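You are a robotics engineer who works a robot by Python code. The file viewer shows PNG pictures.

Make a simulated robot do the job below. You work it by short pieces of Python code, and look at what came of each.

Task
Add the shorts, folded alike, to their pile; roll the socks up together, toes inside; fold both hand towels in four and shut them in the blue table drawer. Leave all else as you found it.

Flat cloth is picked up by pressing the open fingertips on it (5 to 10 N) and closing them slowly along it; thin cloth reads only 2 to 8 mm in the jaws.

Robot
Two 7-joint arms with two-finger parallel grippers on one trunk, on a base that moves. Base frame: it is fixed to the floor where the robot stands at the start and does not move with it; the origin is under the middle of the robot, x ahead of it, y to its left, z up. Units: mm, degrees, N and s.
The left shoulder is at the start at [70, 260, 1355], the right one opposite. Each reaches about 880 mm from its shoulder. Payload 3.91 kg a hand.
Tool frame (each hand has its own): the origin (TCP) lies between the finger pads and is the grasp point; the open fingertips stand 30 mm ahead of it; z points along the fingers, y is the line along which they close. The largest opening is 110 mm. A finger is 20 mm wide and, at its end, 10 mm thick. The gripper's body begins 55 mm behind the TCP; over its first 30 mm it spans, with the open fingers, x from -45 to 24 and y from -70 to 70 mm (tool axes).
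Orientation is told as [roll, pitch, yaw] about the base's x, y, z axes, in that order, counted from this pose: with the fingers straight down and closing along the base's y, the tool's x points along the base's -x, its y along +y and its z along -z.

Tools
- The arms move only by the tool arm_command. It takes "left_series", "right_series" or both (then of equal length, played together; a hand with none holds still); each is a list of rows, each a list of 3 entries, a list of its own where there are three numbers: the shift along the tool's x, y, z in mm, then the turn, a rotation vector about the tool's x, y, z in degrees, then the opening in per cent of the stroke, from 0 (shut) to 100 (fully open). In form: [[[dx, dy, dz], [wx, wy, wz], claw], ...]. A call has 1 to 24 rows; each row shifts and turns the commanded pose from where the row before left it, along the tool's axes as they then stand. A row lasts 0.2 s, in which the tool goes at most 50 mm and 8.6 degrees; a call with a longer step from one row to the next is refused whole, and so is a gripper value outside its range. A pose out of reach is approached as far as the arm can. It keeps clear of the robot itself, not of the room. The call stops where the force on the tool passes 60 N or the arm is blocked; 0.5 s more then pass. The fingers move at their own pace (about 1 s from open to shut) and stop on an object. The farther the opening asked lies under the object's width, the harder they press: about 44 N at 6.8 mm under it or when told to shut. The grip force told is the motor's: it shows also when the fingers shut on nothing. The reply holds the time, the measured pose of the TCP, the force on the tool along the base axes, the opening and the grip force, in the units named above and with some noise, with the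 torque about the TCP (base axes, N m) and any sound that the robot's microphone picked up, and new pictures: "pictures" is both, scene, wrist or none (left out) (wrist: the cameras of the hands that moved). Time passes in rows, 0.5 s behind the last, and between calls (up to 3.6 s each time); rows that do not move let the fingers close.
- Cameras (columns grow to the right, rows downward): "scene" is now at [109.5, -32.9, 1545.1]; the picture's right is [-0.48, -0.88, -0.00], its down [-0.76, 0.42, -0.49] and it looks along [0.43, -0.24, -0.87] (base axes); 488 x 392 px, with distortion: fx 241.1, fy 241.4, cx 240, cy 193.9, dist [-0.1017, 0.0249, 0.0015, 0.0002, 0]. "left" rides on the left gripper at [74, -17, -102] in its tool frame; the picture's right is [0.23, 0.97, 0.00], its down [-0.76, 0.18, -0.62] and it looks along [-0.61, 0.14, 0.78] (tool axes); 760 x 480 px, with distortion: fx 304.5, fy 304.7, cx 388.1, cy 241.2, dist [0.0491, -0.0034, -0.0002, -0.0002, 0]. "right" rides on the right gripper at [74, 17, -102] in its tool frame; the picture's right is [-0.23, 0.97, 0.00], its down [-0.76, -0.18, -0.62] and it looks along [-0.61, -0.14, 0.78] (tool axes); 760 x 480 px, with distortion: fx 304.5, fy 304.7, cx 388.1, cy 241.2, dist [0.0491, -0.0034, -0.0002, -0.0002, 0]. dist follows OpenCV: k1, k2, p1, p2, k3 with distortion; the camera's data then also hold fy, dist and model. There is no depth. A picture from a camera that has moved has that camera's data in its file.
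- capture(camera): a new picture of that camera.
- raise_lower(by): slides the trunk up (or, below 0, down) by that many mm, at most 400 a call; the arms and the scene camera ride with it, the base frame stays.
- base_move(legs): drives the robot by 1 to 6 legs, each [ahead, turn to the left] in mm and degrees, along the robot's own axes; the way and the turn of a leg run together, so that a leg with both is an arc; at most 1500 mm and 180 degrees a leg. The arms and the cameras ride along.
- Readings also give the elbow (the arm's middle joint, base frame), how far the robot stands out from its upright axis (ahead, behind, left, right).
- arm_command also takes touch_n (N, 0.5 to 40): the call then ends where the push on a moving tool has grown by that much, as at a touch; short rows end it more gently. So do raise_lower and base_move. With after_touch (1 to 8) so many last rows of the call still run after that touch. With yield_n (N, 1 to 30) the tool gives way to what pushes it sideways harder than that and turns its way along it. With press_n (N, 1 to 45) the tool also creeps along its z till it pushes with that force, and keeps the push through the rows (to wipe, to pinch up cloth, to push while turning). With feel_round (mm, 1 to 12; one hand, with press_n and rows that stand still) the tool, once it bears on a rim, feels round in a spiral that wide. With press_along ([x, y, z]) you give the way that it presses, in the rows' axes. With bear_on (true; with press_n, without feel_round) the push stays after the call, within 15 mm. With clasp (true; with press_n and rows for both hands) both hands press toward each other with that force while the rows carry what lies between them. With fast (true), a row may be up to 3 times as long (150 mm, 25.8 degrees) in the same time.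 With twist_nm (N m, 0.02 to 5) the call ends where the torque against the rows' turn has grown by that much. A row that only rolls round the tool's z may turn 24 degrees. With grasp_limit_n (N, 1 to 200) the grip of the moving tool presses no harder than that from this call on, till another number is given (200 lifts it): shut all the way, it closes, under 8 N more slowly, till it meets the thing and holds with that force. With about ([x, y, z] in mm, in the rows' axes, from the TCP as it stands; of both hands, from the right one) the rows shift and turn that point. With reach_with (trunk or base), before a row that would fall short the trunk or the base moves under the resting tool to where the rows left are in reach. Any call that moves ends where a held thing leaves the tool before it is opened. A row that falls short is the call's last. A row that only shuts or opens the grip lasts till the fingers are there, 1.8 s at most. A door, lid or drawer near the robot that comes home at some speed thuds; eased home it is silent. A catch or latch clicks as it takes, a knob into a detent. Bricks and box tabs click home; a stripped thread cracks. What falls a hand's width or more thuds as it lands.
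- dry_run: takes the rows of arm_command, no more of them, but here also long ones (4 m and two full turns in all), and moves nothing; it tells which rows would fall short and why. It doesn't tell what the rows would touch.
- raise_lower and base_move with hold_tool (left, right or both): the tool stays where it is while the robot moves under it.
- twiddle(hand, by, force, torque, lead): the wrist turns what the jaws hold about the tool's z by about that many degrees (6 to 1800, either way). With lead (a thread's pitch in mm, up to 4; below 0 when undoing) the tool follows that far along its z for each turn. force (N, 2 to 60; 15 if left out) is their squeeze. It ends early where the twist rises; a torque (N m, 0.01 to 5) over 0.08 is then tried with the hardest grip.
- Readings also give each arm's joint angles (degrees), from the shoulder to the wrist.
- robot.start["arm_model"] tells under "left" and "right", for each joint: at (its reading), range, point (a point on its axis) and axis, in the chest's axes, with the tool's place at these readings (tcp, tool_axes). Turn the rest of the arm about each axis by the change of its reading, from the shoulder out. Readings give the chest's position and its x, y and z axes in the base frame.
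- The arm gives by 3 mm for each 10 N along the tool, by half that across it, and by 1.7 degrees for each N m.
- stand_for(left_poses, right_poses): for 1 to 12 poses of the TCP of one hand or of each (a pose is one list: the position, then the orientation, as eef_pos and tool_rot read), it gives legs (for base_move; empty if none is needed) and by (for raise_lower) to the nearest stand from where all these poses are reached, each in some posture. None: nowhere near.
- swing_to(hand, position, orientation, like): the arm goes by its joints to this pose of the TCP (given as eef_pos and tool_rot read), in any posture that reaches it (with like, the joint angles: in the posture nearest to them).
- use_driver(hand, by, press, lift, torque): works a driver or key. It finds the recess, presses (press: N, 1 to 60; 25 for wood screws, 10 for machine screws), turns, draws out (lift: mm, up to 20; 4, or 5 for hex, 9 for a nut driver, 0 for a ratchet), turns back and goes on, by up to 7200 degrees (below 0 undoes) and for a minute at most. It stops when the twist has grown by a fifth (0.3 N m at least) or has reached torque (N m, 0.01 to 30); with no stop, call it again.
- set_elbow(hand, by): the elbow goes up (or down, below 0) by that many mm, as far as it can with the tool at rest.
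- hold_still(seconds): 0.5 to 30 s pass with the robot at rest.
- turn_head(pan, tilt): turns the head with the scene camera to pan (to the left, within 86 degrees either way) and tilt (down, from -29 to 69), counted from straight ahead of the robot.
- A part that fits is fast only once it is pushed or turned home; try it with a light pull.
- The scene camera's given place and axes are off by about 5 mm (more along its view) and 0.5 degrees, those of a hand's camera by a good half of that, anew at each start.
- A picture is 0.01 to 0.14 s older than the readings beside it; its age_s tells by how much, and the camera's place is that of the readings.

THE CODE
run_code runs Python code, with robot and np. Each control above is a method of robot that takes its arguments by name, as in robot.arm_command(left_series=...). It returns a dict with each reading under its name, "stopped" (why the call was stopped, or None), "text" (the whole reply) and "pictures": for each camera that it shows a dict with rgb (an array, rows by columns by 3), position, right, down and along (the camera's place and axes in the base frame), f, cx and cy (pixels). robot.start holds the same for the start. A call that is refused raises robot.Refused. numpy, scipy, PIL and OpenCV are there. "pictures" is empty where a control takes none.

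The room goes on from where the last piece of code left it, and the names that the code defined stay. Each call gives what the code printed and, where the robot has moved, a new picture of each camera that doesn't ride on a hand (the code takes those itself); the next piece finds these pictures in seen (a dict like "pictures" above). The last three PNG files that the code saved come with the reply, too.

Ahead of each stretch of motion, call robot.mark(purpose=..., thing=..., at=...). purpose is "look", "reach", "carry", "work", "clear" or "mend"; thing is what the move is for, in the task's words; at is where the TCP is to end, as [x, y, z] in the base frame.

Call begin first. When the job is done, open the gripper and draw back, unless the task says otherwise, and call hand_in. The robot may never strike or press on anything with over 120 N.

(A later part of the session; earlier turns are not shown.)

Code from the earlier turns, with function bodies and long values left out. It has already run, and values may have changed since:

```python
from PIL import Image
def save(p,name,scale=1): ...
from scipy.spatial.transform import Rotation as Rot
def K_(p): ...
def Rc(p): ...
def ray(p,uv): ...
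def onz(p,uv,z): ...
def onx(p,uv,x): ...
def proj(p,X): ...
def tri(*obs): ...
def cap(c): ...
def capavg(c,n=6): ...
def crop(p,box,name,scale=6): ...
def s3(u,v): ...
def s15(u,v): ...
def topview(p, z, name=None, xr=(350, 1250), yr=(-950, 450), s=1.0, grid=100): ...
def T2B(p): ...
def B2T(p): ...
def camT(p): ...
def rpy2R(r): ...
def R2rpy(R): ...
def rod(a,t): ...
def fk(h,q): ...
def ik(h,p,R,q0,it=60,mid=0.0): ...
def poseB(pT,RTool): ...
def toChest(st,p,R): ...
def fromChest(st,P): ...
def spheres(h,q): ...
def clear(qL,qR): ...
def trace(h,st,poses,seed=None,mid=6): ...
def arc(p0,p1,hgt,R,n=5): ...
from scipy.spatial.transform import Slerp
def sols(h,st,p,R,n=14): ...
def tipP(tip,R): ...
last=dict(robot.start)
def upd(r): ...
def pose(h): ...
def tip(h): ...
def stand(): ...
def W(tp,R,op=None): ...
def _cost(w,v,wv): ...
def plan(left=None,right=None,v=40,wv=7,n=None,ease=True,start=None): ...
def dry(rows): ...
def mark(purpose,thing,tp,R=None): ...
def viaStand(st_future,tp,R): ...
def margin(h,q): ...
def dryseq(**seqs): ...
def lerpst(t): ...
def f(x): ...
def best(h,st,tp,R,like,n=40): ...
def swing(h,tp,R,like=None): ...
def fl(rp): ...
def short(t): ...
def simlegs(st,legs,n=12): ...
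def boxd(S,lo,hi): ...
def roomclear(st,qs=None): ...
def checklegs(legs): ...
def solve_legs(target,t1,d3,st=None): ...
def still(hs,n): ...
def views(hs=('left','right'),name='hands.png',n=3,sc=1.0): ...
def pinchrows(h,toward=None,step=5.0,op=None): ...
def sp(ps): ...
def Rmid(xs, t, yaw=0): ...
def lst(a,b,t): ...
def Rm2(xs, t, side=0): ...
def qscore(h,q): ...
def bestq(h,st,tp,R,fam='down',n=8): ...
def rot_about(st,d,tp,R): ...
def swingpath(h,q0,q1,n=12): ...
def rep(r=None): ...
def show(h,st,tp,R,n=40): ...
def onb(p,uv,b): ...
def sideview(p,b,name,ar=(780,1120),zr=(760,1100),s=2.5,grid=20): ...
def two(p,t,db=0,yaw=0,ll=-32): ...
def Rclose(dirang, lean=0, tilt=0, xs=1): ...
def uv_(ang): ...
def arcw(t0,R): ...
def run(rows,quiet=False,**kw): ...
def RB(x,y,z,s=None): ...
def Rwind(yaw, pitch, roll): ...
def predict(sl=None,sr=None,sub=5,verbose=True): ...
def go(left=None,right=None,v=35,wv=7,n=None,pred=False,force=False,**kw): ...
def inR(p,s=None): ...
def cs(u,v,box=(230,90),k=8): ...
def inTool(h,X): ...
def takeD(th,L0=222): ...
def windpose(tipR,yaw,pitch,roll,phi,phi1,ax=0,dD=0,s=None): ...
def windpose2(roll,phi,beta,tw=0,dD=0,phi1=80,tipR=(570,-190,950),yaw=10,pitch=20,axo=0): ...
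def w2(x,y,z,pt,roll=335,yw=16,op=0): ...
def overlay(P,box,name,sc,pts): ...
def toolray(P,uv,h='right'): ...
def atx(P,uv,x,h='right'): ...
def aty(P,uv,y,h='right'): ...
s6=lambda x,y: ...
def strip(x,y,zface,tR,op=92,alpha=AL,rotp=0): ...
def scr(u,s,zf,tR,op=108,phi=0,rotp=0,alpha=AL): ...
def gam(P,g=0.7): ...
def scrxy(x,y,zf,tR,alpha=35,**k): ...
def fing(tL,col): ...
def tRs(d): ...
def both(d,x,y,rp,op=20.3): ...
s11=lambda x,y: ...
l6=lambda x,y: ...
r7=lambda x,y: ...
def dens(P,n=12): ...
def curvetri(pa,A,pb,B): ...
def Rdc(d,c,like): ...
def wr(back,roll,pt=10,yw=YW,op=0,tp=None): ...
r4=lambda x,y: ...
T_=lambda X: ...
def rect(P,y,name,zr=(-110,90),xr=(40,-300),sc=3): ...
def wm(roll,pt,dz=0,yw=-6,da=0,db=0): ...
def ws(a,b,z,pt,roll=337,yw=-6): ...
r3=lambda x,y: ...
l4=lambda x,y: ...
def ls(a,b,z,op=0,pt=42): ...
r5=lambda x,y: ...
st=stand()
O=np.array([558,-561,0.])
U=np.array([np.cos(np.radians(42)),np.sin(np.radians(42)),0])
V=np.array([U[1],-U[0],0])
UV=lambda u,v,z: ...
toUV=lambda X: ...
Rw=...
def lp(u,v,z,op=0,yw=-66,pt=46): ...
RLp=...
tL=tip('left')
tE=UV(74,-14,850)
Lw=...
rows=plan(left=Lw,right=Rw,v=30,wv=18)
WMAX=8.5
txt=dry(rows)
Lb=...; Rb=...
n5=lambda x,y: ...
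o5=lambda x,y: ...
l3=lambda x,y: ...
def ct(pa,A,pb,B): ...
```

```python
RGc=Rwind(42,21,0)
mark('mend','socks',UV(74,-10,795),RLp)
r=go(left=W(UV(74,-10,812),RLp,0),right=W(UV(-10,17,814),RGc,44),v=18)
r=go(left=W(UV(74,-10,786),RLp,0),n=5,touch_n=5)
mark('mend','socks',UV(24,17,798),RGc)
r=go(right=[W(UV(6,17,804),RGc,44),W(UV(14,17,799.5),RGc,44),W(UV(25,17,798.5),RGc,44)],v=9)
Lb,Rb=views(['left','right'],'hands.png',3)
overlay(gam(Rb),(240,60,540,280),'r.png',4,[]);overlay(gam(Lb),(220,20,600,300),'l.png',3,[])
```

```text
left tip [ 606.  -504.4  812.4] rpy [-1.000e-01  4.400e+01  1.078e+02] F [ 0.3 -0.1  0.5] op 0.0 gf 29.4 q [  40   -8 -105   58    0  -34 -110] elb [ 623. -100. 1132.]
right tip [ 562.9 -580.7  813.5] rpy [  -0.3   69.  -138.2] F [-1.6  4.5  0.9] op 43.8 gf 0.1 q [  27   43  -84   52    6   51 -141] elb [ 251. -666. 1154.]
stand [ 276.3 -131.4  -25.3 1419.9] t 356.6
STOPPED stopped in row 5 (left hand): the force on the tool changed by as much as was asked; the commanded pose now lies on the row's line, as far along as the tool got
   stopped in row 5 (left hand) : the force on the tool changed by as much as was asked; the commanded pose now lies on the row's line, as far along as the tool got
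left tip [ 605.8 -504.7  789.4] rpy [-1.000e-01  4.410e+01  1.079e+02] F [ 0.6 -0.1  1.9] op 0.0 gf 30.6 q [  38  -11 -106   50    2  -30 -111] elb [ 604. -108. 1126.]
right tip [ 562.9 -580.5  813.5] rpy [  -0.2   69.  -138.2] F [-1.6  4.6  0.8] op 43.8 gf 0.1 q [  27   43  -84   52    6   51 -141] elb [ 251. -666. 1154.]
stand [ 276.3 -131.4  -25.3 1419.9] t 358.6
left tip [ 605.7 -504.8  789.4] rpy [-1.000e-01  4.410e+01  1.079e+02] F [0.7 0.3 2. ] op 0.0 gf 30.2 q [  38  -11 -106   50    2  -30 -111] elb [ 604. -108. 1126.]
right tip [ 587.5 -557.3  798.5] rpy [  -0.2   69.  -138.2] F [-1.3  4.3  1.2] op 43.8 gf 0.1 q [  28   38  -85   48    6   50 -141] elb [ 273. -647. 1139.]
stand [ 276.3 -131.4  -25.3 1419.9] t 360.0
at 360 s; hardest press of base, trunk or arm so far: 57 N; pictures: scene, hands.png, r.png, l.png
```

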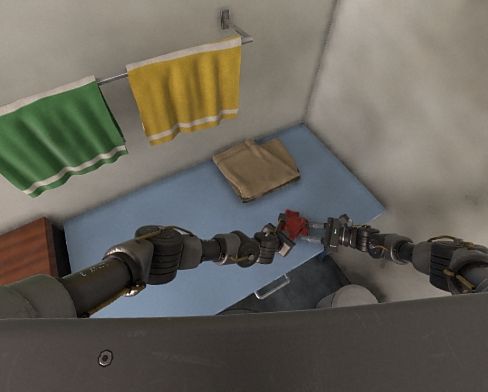

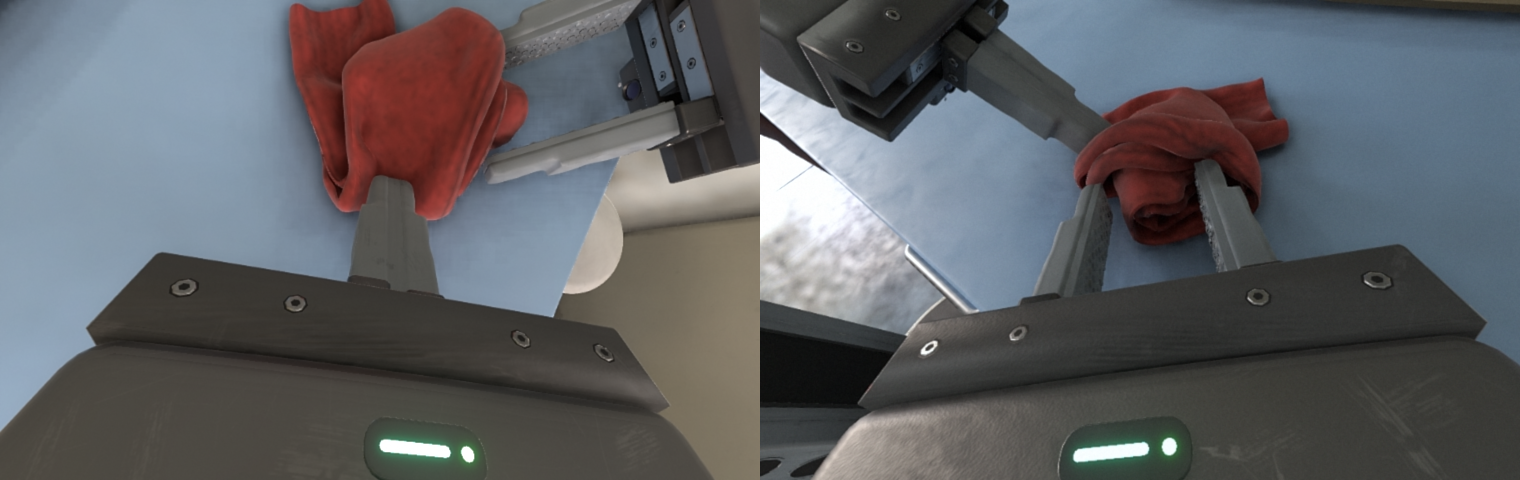

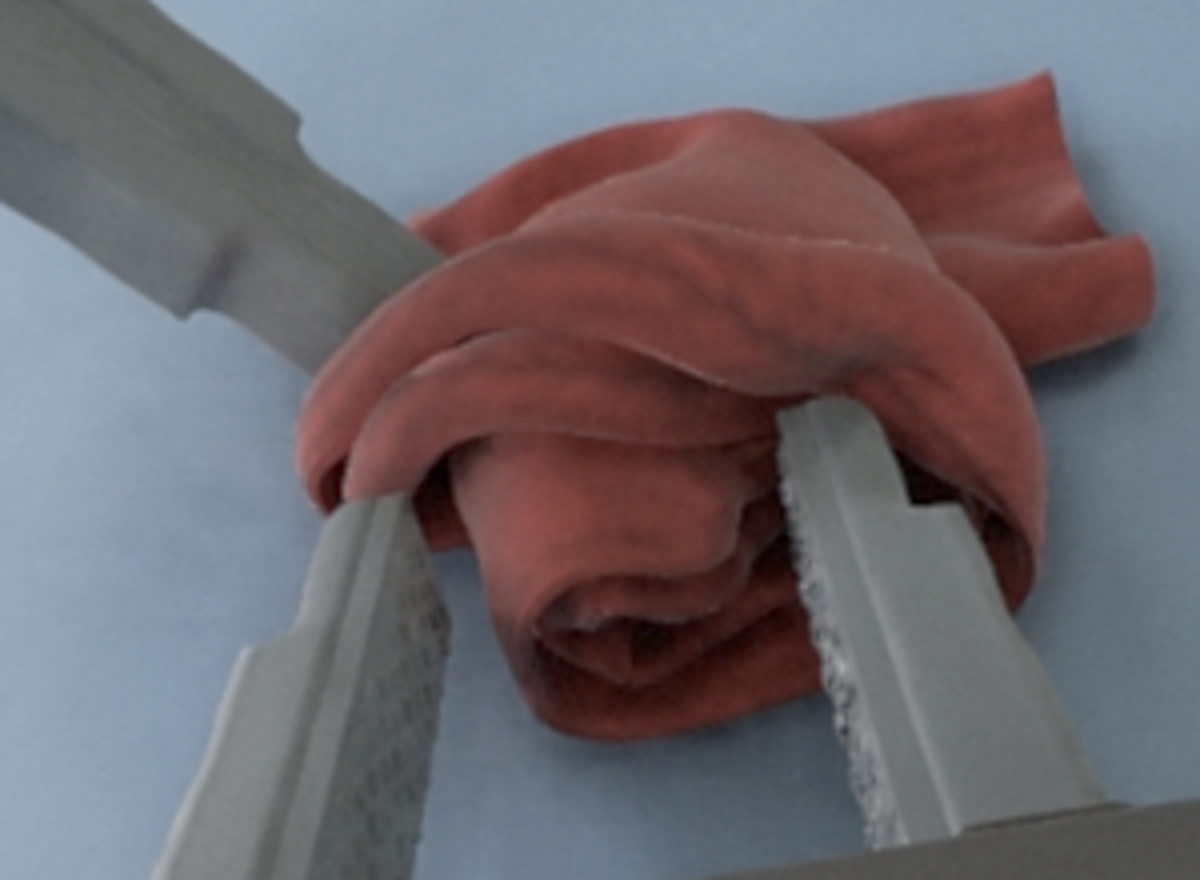

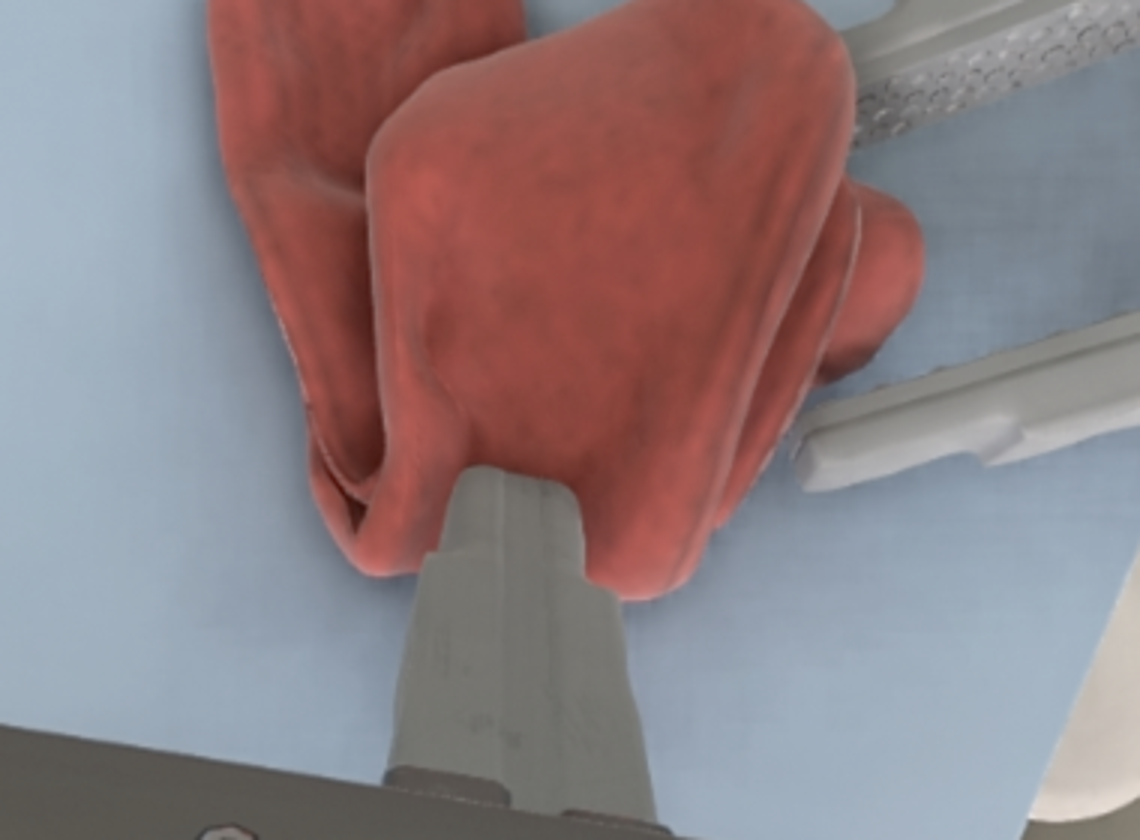

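```python
import inspect
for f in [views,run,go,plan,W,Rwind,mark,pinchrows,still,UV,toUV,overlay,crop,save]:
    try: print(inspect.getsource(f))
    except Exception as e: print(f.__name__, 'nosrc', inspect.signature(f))
print(tip('left'),tip('right'),stand())
Lb,Rb=views(['left','right'],'v',3)
```

```text
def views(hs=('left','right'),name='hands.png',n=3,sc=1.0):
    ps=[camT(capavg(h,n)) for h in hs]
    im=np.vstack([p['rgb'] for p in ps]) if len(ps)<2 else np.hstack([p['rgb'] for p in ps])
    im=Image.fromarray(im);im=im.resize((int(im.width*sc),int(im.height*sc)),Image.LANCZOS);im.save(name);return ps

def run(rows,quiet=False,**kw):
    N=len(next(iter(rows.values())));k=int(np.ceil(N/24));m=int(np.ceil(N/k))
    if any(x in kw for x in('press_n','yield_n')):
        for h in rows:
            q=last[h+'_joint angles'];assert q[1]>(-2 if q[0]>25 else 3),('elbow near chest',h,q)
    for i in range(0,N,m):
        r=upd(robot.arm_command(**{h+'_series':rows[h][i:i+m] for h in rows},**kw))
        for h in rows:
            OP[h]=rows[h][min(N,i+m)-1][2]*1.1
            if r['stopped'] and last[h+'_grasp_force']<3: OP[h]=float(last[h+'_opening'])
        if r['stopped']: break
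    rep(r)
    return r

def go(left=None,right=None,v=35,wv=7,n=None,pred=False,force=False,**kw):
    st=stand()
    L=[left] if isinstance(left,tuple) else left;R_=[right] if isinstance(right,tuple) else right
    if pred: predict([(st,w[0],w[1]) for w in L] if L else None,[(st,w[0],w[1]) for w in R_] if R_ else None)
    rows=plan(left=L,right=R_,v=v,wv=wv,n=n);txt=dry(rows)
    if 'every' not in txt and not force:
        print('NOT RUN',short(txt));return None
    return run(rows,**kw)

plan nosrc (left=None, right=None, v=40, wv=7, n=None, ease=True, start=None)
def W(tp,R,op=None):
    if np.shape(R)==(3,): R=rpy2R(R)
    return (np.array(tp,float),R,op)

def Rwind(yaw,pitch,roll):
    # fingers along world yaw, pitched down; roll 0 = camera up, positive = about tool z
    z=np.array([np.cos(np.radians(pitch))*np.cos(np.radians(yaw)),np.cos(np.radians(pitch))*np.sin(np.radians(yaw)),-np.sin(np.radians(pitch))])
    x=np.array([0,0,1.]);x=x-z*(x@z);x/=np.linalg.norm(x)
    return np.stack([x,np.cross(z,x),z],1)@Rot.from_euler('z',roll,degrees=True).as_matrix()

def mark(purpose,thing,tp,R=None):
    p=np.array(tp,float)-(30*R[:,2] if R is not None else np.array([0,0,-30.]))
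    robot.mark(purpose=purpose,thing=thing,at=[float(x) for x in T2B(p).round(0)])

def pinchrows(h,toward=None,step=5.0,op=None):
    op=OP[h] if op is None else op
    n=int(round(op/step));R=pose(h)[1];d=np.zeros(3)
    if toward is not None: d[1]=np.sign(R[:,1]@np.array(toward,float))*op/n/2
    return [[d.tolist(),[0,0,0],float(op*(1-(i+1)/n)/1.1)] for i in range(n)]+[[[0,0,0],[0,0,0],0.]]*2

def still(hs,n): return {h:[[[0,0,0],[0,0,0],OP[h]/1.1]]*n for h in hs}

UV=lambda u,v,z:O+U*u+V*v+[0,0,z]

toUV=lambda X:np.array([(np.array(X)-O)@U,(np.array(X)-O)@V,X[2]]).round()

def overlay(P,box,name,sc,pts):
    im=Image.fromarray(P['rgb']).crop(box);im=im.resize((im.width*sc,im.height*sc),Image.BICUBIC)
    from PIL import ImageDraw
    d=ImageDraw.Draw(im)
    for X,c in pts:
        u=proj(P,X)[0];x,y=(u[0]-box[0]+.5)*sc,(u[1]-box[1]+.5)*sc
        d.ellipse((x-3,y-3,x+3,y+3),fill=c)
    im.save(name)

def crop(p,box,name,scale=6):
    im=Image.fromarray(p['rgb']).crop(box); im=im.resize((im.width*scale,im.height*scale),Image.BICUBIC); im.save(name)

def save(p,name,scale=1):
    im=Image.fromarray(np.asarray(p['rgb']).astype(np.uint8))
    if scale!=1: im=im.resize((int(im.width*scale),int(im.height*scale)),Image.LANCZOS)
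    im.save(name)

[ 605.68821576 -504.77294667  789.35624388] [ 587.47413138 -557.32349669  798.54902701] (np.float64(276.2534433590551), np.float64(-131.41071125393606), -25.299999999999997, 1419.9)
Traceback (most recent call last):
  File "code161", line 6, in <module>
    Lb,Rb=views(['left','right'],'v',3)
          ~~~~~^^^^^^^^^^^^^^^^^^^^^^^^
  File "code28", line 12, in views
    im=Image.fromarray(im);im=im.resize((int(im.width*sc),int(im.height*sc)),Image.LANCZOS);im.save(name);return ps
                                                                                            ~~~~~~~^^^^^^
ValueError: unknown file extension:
at 360 s; hardest press of base, trunk or arm so far: 57 N; pictures: none, as the robot has not moved
```

```python
Lb,Rb=views(['left','right'],'v.png',3)
S=camT(capavg('scene',3))
u=proj(S,UV(40,20,790))[0];print(u)
crop(S,(int(u[0])-60,int(u[1])-50,int(u[0])+60,int(u[1])+50),'s.png',7)
save(S,'sfull.png',2)
```

```text
[297.72953873 227.7724052 ]
at 360 s; hardest press of base, trunk or arm so far: 57 N; pictures: v.png, s.png, sfull.png
```

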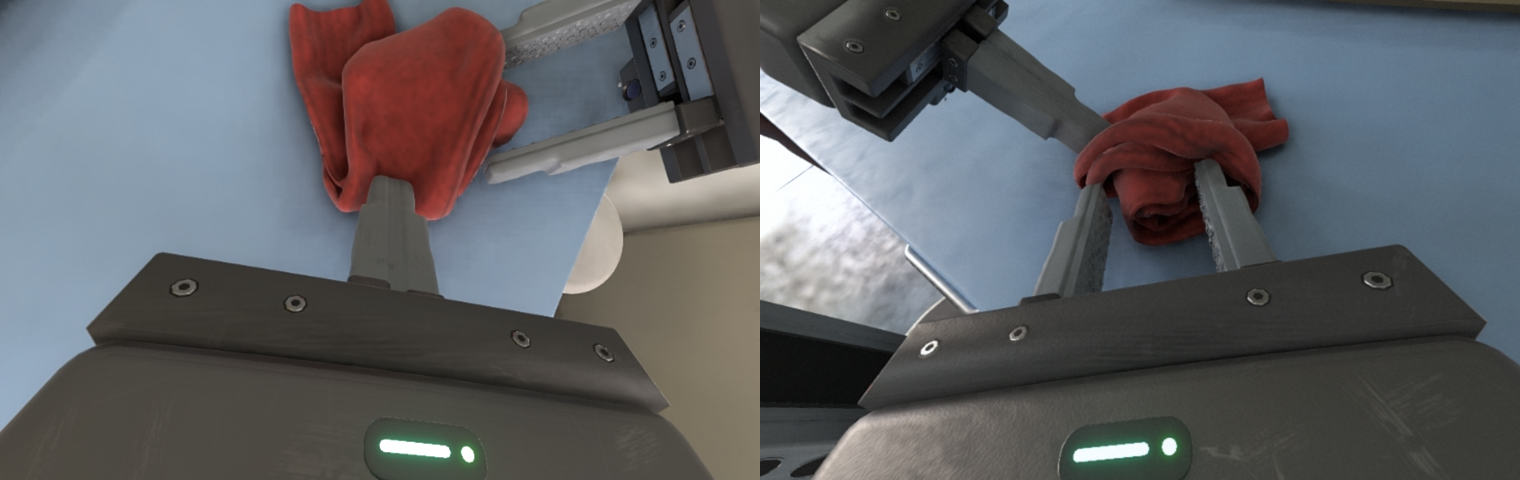

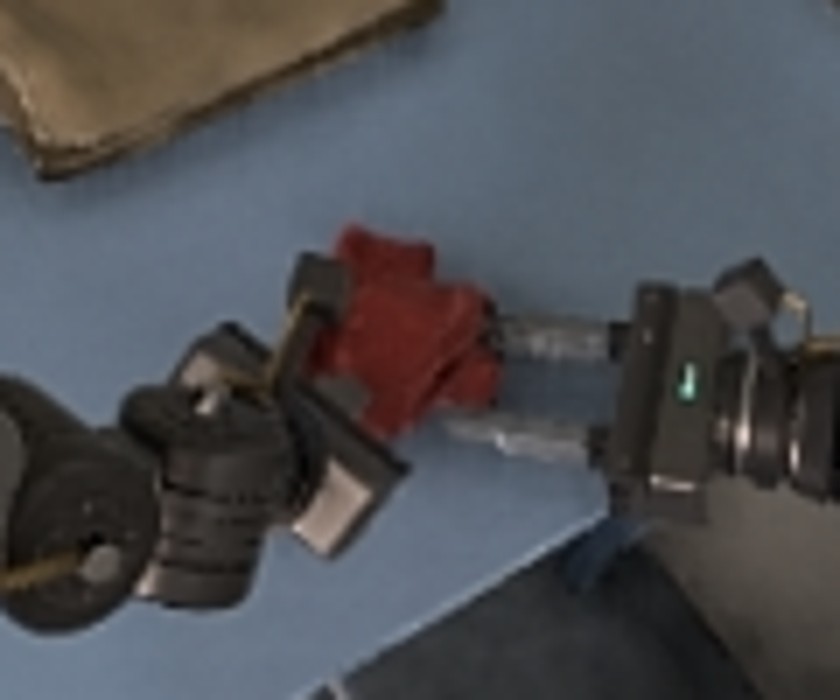

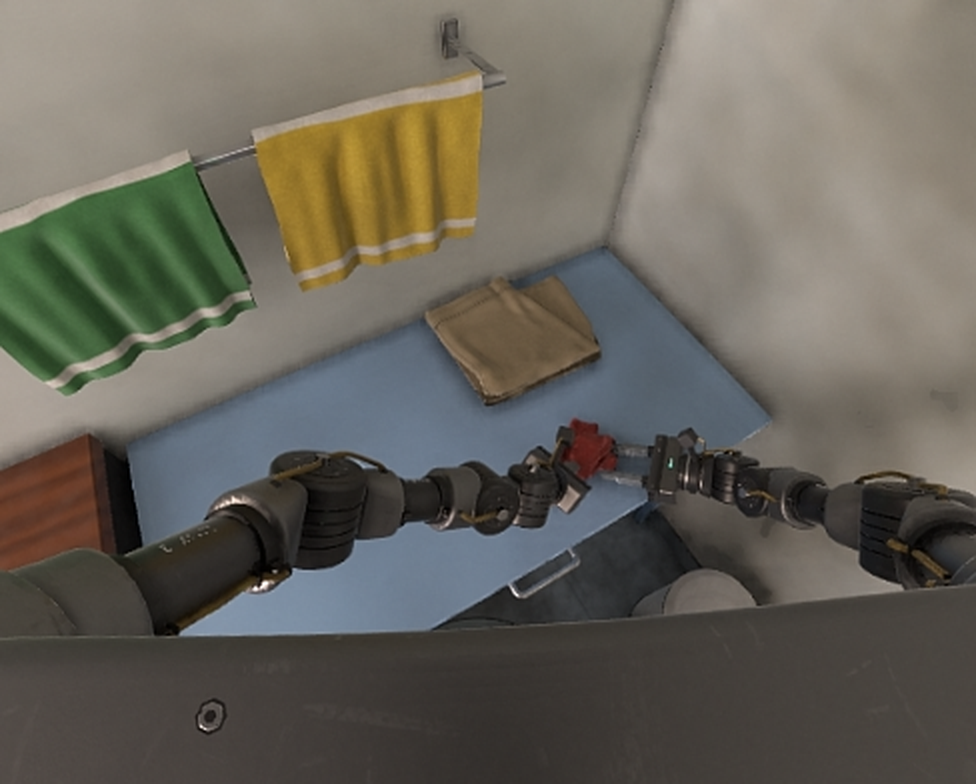

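```python
Lb,Rb=views(['left','right'],'v.png',5)
def gcrop(P,box,name,sc,g=0.75):
    a=(255*(P['rgb']/255.)**g).astype(np.uint8)
    im=Image.fromarray(a).crop(box);im=im.resize((im.width*sc,im.height*sc),Image.BICUBIC);im.save(name)
gcrop(Rb,(290,60,550,290),'r.png',4)
gcrop(Lb,(270,0,560,240),'l.png',4)
print(last['left_force'] if 'left_force' in last else [k for k in last])
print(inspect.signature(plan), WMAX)
print(pose('left'),pose('right'))
```

```text
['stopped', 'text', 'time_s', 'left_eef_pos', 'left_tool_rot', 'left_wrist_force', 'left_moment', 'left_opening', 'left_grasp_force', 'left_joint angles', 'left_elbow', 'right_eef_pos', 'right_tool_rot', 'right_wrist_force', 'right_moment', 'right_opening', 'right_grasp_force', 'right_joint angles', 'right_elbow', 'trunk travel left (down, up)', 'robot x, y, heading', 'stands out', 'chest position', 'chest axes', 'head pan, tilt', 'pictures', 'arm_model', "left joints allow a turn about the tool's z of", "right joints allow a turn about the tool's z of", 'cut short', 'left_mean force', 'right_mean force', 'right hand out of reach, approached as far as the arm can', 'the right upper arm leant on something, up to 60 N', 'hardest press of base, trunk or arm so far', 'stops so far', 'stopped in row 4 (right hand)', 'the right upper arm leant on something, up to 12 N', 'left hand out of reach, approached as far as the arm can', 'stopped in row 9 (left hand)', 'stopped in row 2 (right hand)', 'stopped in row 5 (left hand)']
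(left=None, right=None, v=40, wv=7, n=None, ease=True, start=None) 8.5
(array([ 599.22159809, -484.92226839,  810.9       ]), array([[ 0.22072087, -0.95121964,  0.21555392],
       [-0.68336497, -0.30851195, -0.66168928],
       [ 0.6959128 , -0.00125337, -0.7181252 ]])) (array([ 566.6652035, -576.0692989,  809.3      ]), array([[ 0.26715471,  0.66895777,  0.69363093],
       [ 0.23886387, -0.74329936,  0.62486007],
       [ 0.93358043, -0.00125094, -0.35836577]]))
at 360 s; hardest press of base, trunk or arm so far: 57 N; pictures: v.png, r.png, l.png
```

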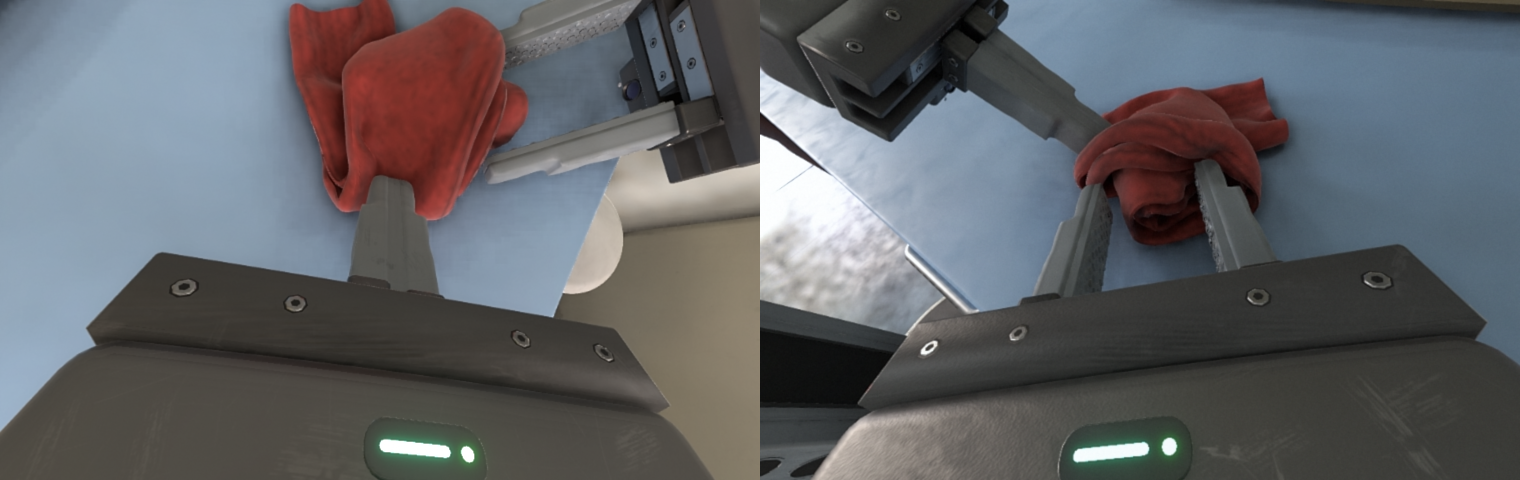

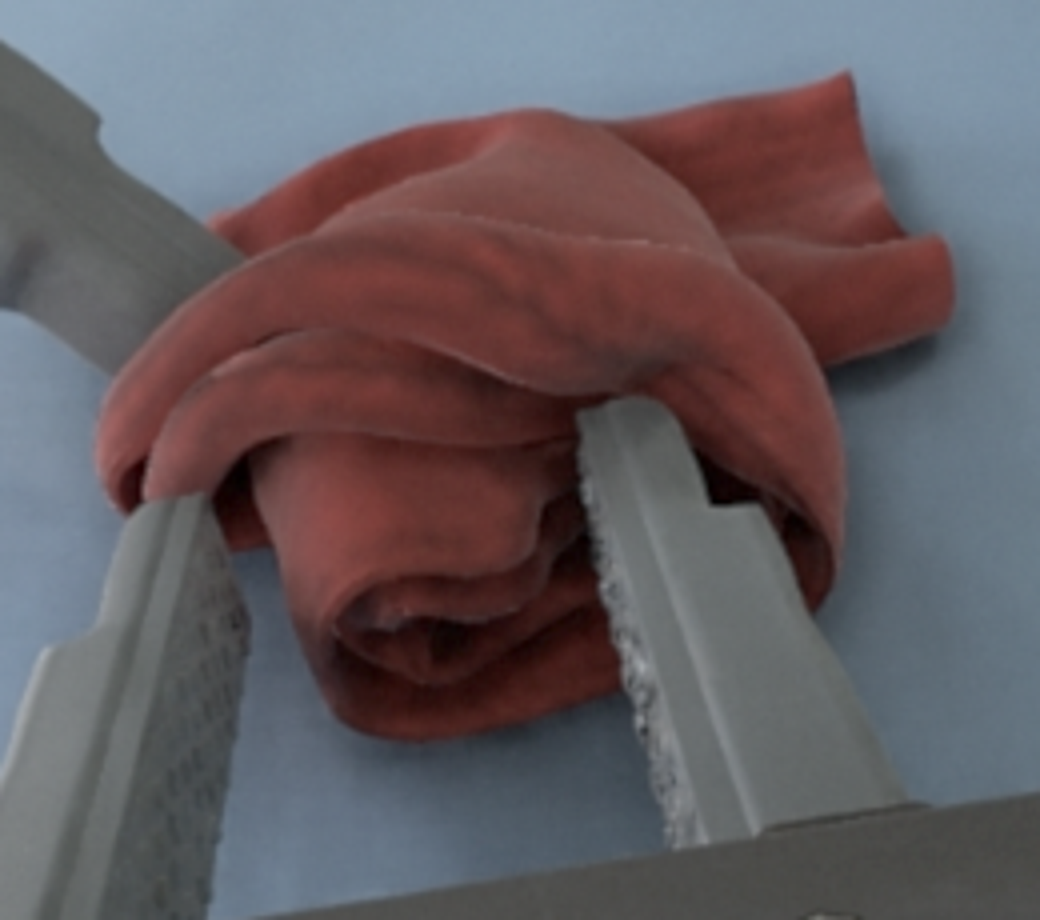

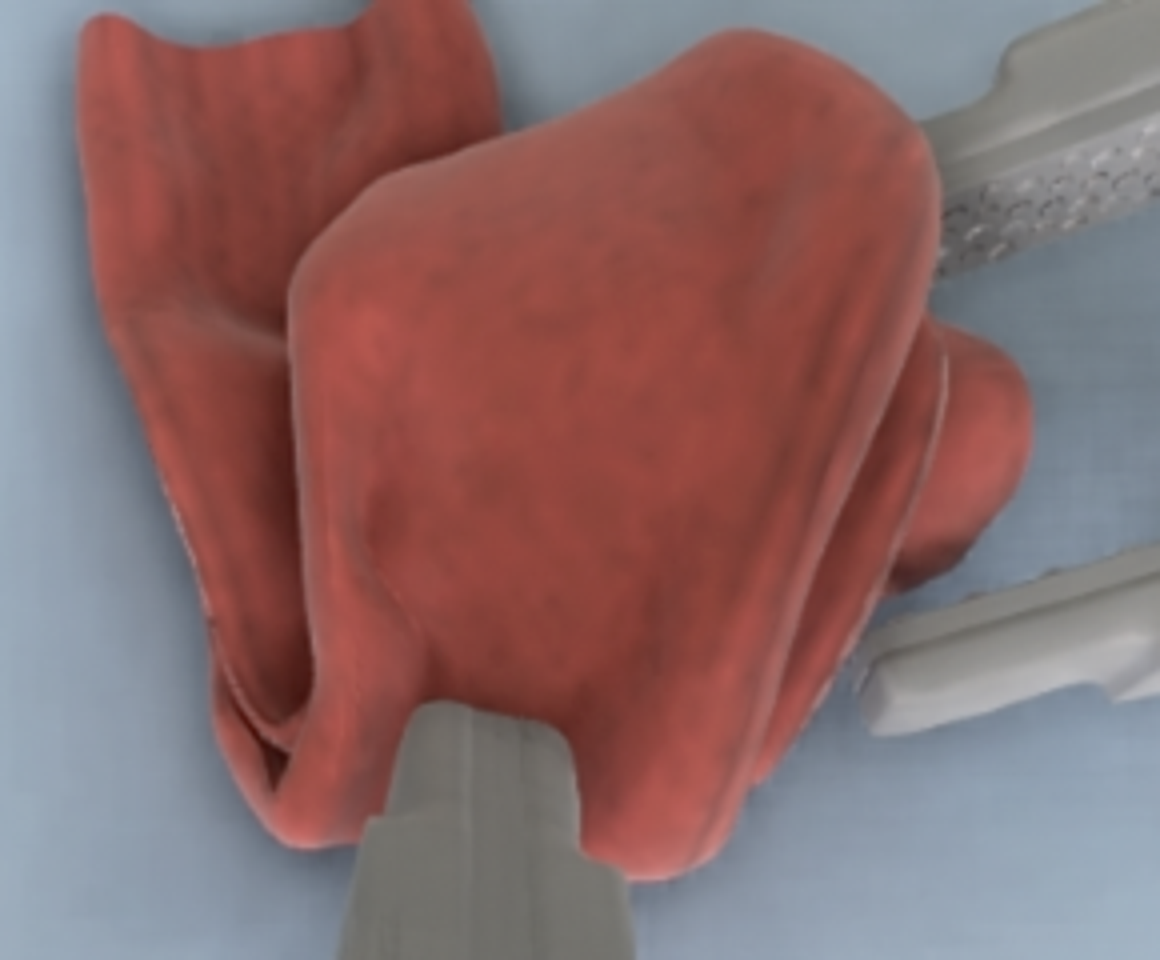

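```python
mark('reach','socks',UV(22,17,798.5),RGc)
rows=plan(right=[W(UV(22,17,798.5),RGc,36),W(UV(22,17,798.5),RGc,0)],n=7)
print(np.round([r[0]+r[1]+[r[2]] for r in rows['right']],1))
rows['right']+= [[[0,0,0],[0,0,0],0.]]*1
r=run(rows)
Lb,Rb=views(['left','right'],'v.png',3)
gcrop(Rb,(290,60,550,290),'r.png',4)
gcrop(Lb,(270,0,560,240),'l.png',4)
```

```text
[[-0.5  0.  -1.3 -0.  -0.  -0.  36.7]
 [-0.4  0.  -0.9 -0.  -0.  -0.  30. ]
 [ 0.   0.   0.   0.   0.   0.  23.3]
 [ 0.   0.   0.   0.   0.   0.  16.7]
 [ 0.   0.   0.   0.   0.   0.  10. ]
 [ 0.   0.   0.   0.   0.   0.   3.3]
 [ 0.   0.   0.   0.   0.   0.   0. ]]
   left_mean force : [0.51, 0.27, 2.06]
   right_mean force : [-1.81, 4.14, 1.05]
left tip [ 605.8 -504.8  789.4] rpy [-1.000e-01  4.410e+01  1.079e+02] F [0.5 0.1 2.1] op 0.0 gf 29.7 q [  38  -11 -106   50    2  -30 -111] elb [ 604. -108. 1126.]
right tip [ 585.8 -558.7  798.6] rpy [  -0.4   69.1 -138.4] F [-1.2  4.4  0.9] op 6.6 gf 28.1 q [  27   38  -85   48    6   50 -141] elb [ 272. -646. 1139.]
stand [ 276.3 -131.4  -25.3 1419.9] t 362.8
at 364 s; hardest press of base, trunk or arm so far: 57 N; pictures: scene, v.png, r.png, l.png
```

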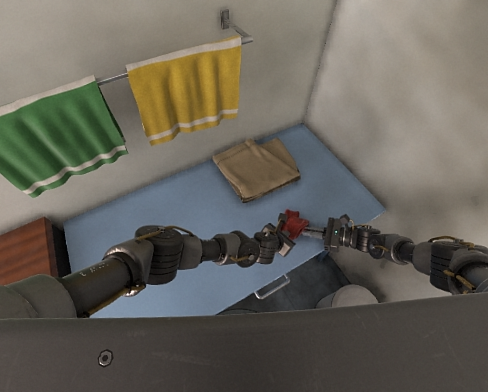

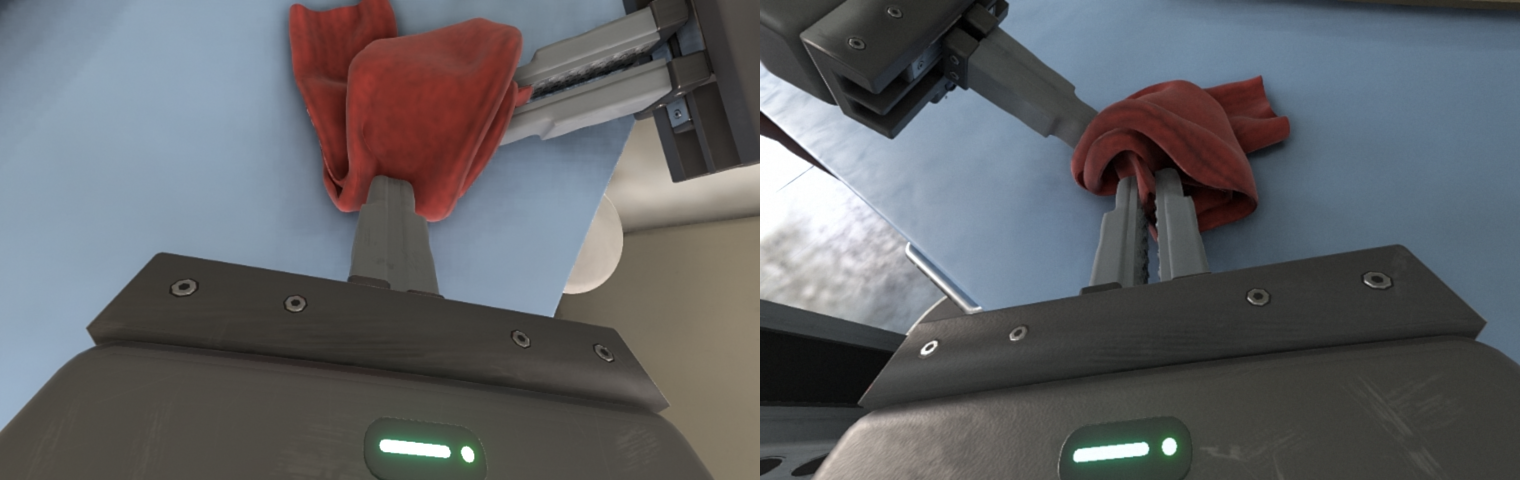

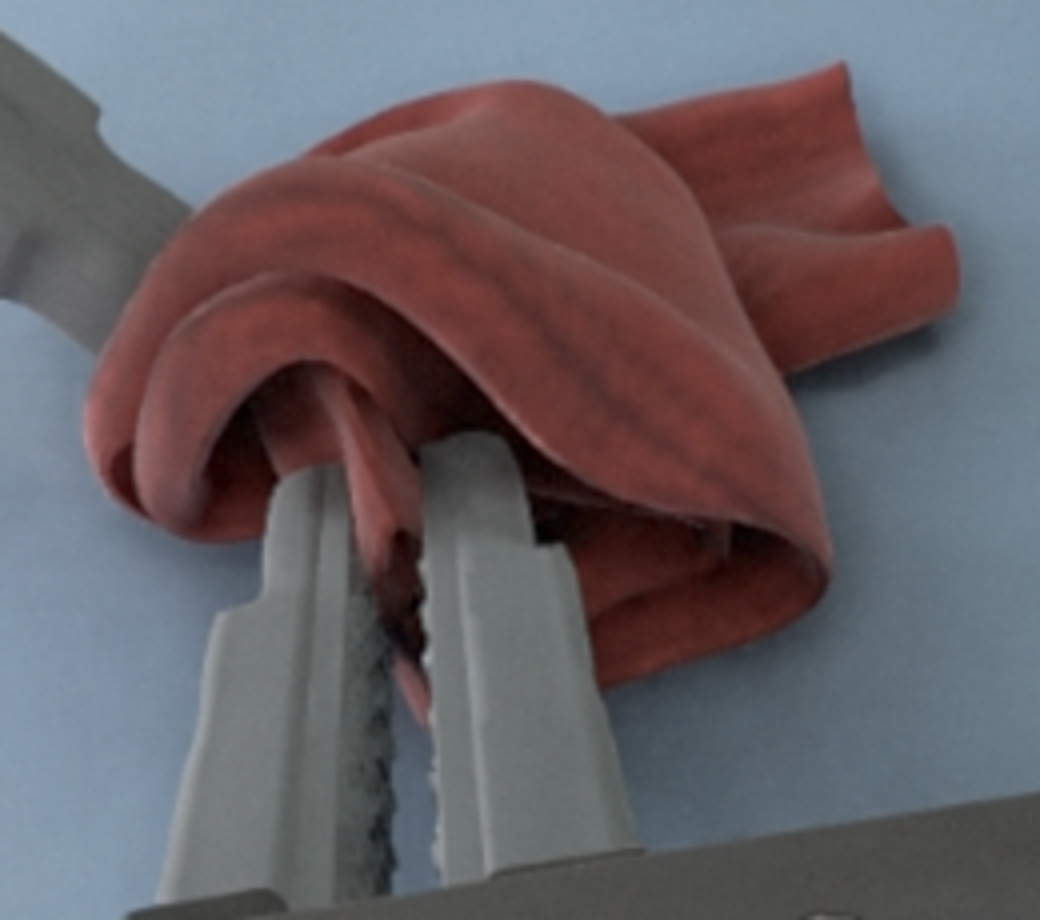

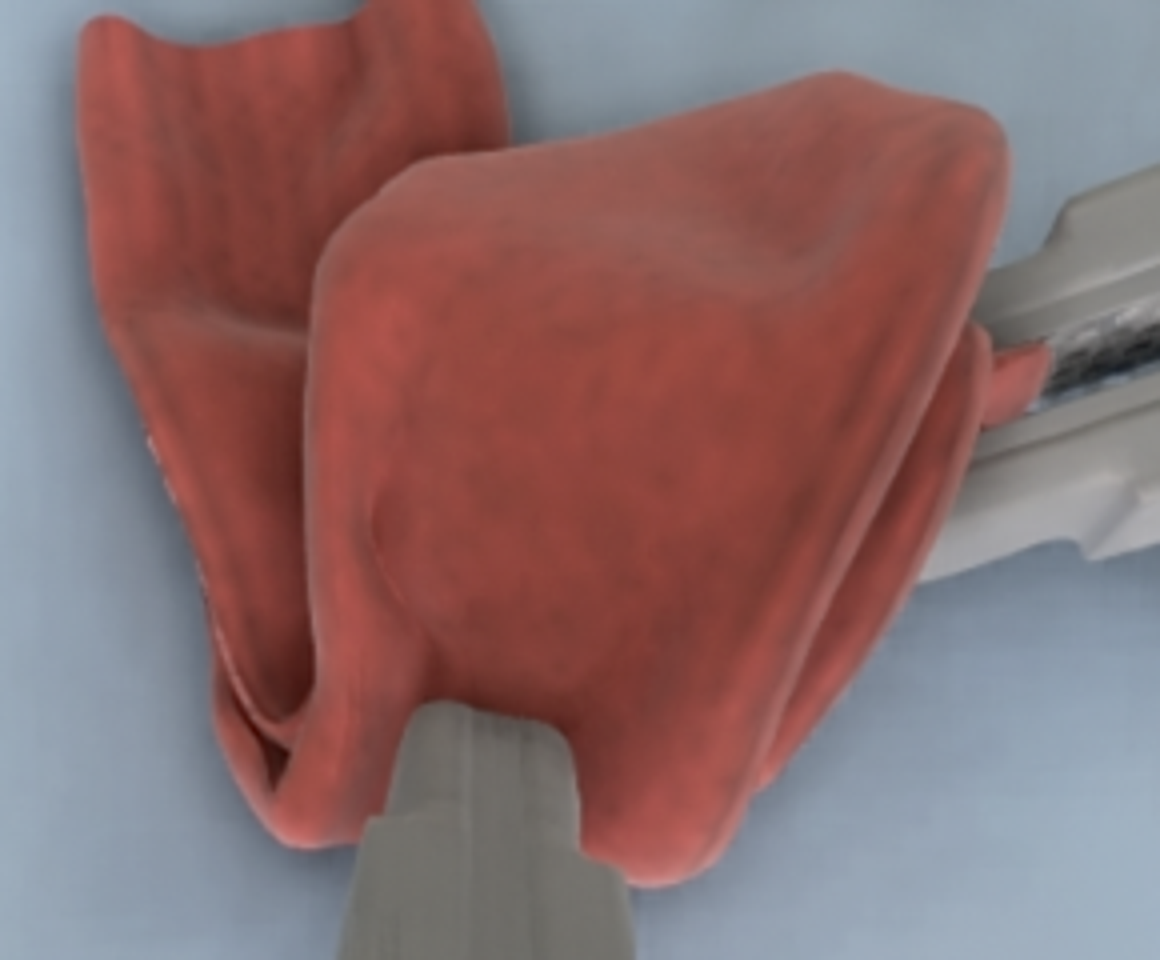

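```python
RLp=pose('left')[1]
mark('work','socks',UV(42,-16,788.4),RLp)
r=go(left=[W(UV(73,-10,788.4),RLp,0),W(UV(42,-16,788.4),RLp,0)],n=7)
Lb,Rb=views(['left','right'],'v.png',3)
gcrop(Rb,(270,60,550,300),'r.png',4)
gcrop(Lb,(270,0,560,240),'l.png',4)
```

```text
NOT RUN left : row 6, 7 (row 6: the arm would meet the robot's body; short by 7.0 mm and 0.0 degrees; the last pose is in reach with the trunk moved by -50.0 mm; )
at 366 s; hardest press of base, trunk or arm so far: 57 N; pictures: scene, v.png, r.png, l.png
```

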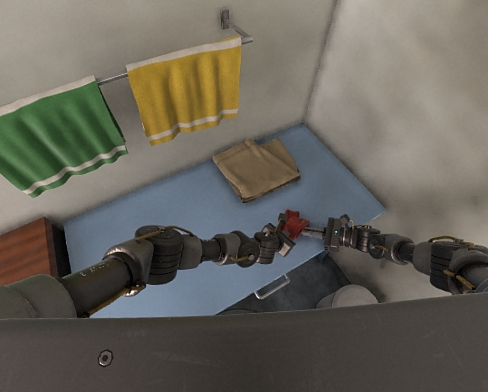

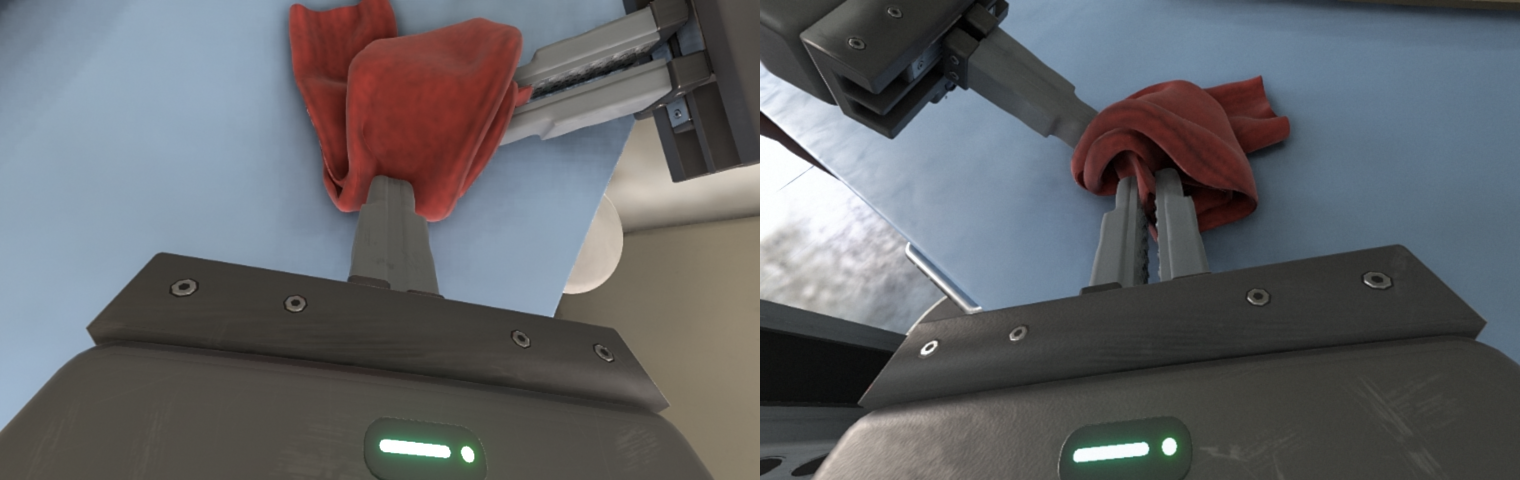

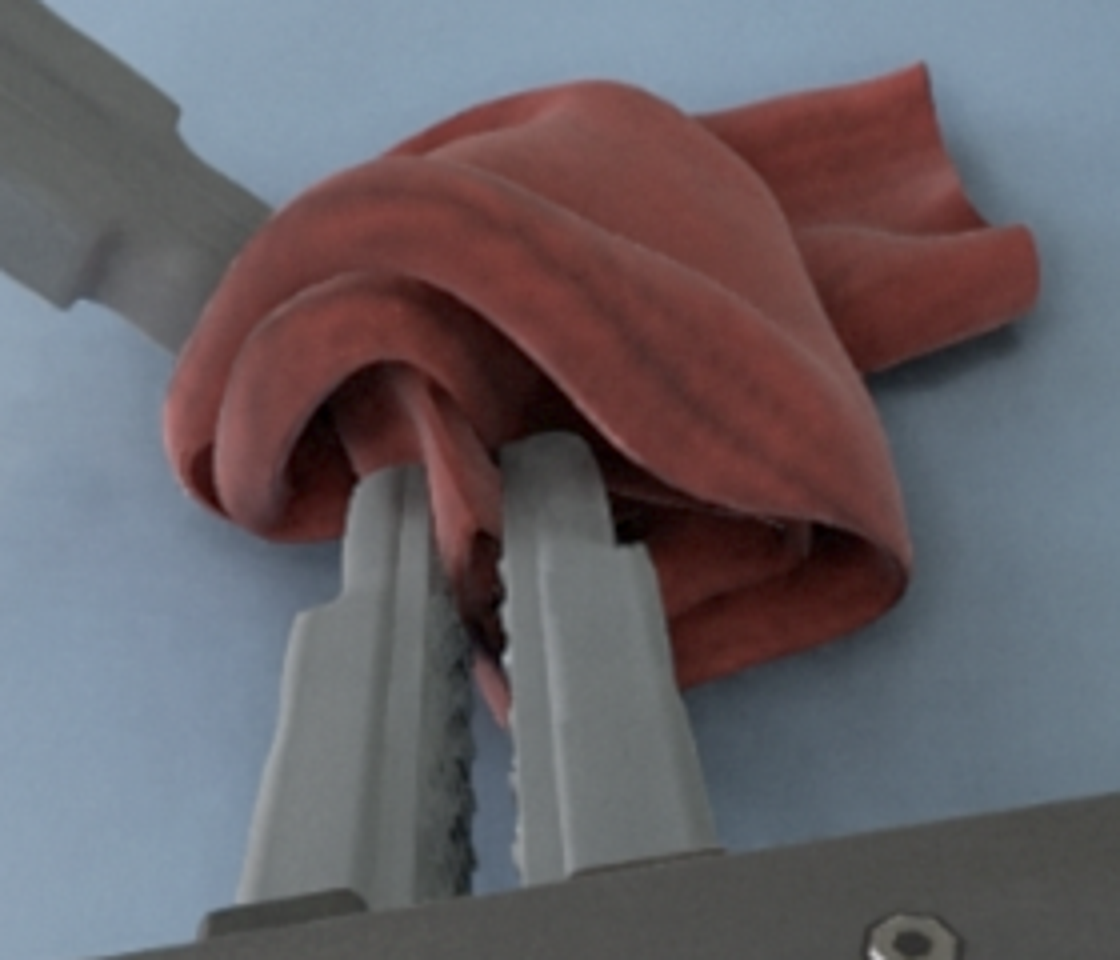

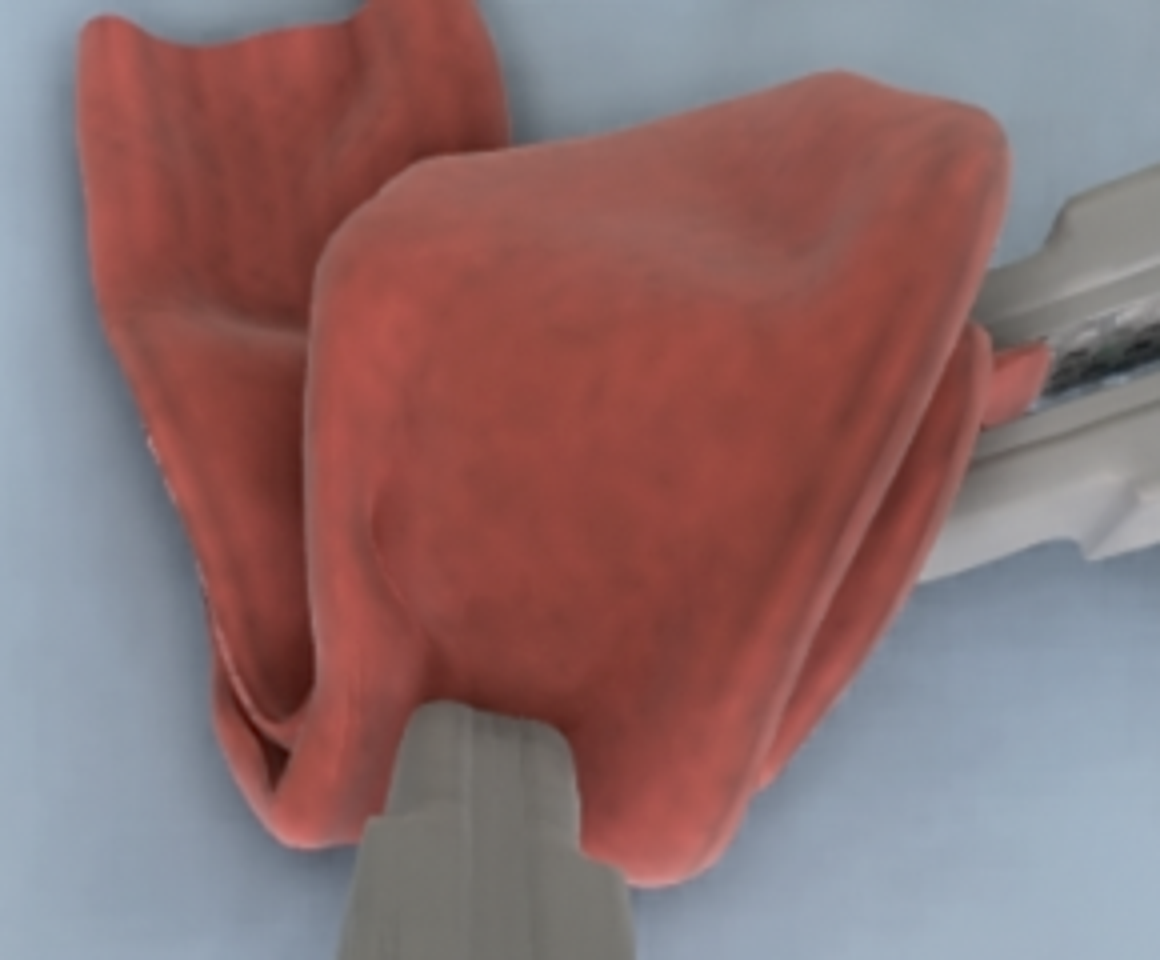

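```python
mark('work','socks',UV(38,17,800),RGc)
r=go(left=[W(UV(73,-10,788.4),RLp,0),W(UV(58,-15,788.4),RLp,0)],right=[W(UV(38,18,799.5),RGc,0)],n=6)
Lb,Rb=views(['left','right'],'v.png',3)
gcrop(Rb,(270,60,550,300),'r.png',4)
gcrop(Lb,(270,0,560,240),'l.png',4)
```

```text
left tip [ 591.9 -509.9  788.8] rpy [  0.2  43.9 108.3] F [1.8 0.5 4.9] op 0.0 gf 30.2 q [  37  -12 -107   49    2  -30 -110] elb [ 595. -115. 1125.]
right tip [ 598.6 -549.4  799.4] rpy [  -0.3   69.  -138.4] F [-1.7  4.2  0.9] op 6.3 gf 28.0 q [  28   37  -85   48    5   48 -140] elb [ 280. -644. 1138.]
stand [ 276.3 -131.4  -25.3 1419.9] t 368.2
at 368 s; hardest press of base, trunk or arm so far: 57 N; pictures: scene, v.png, r.png, l.png
```

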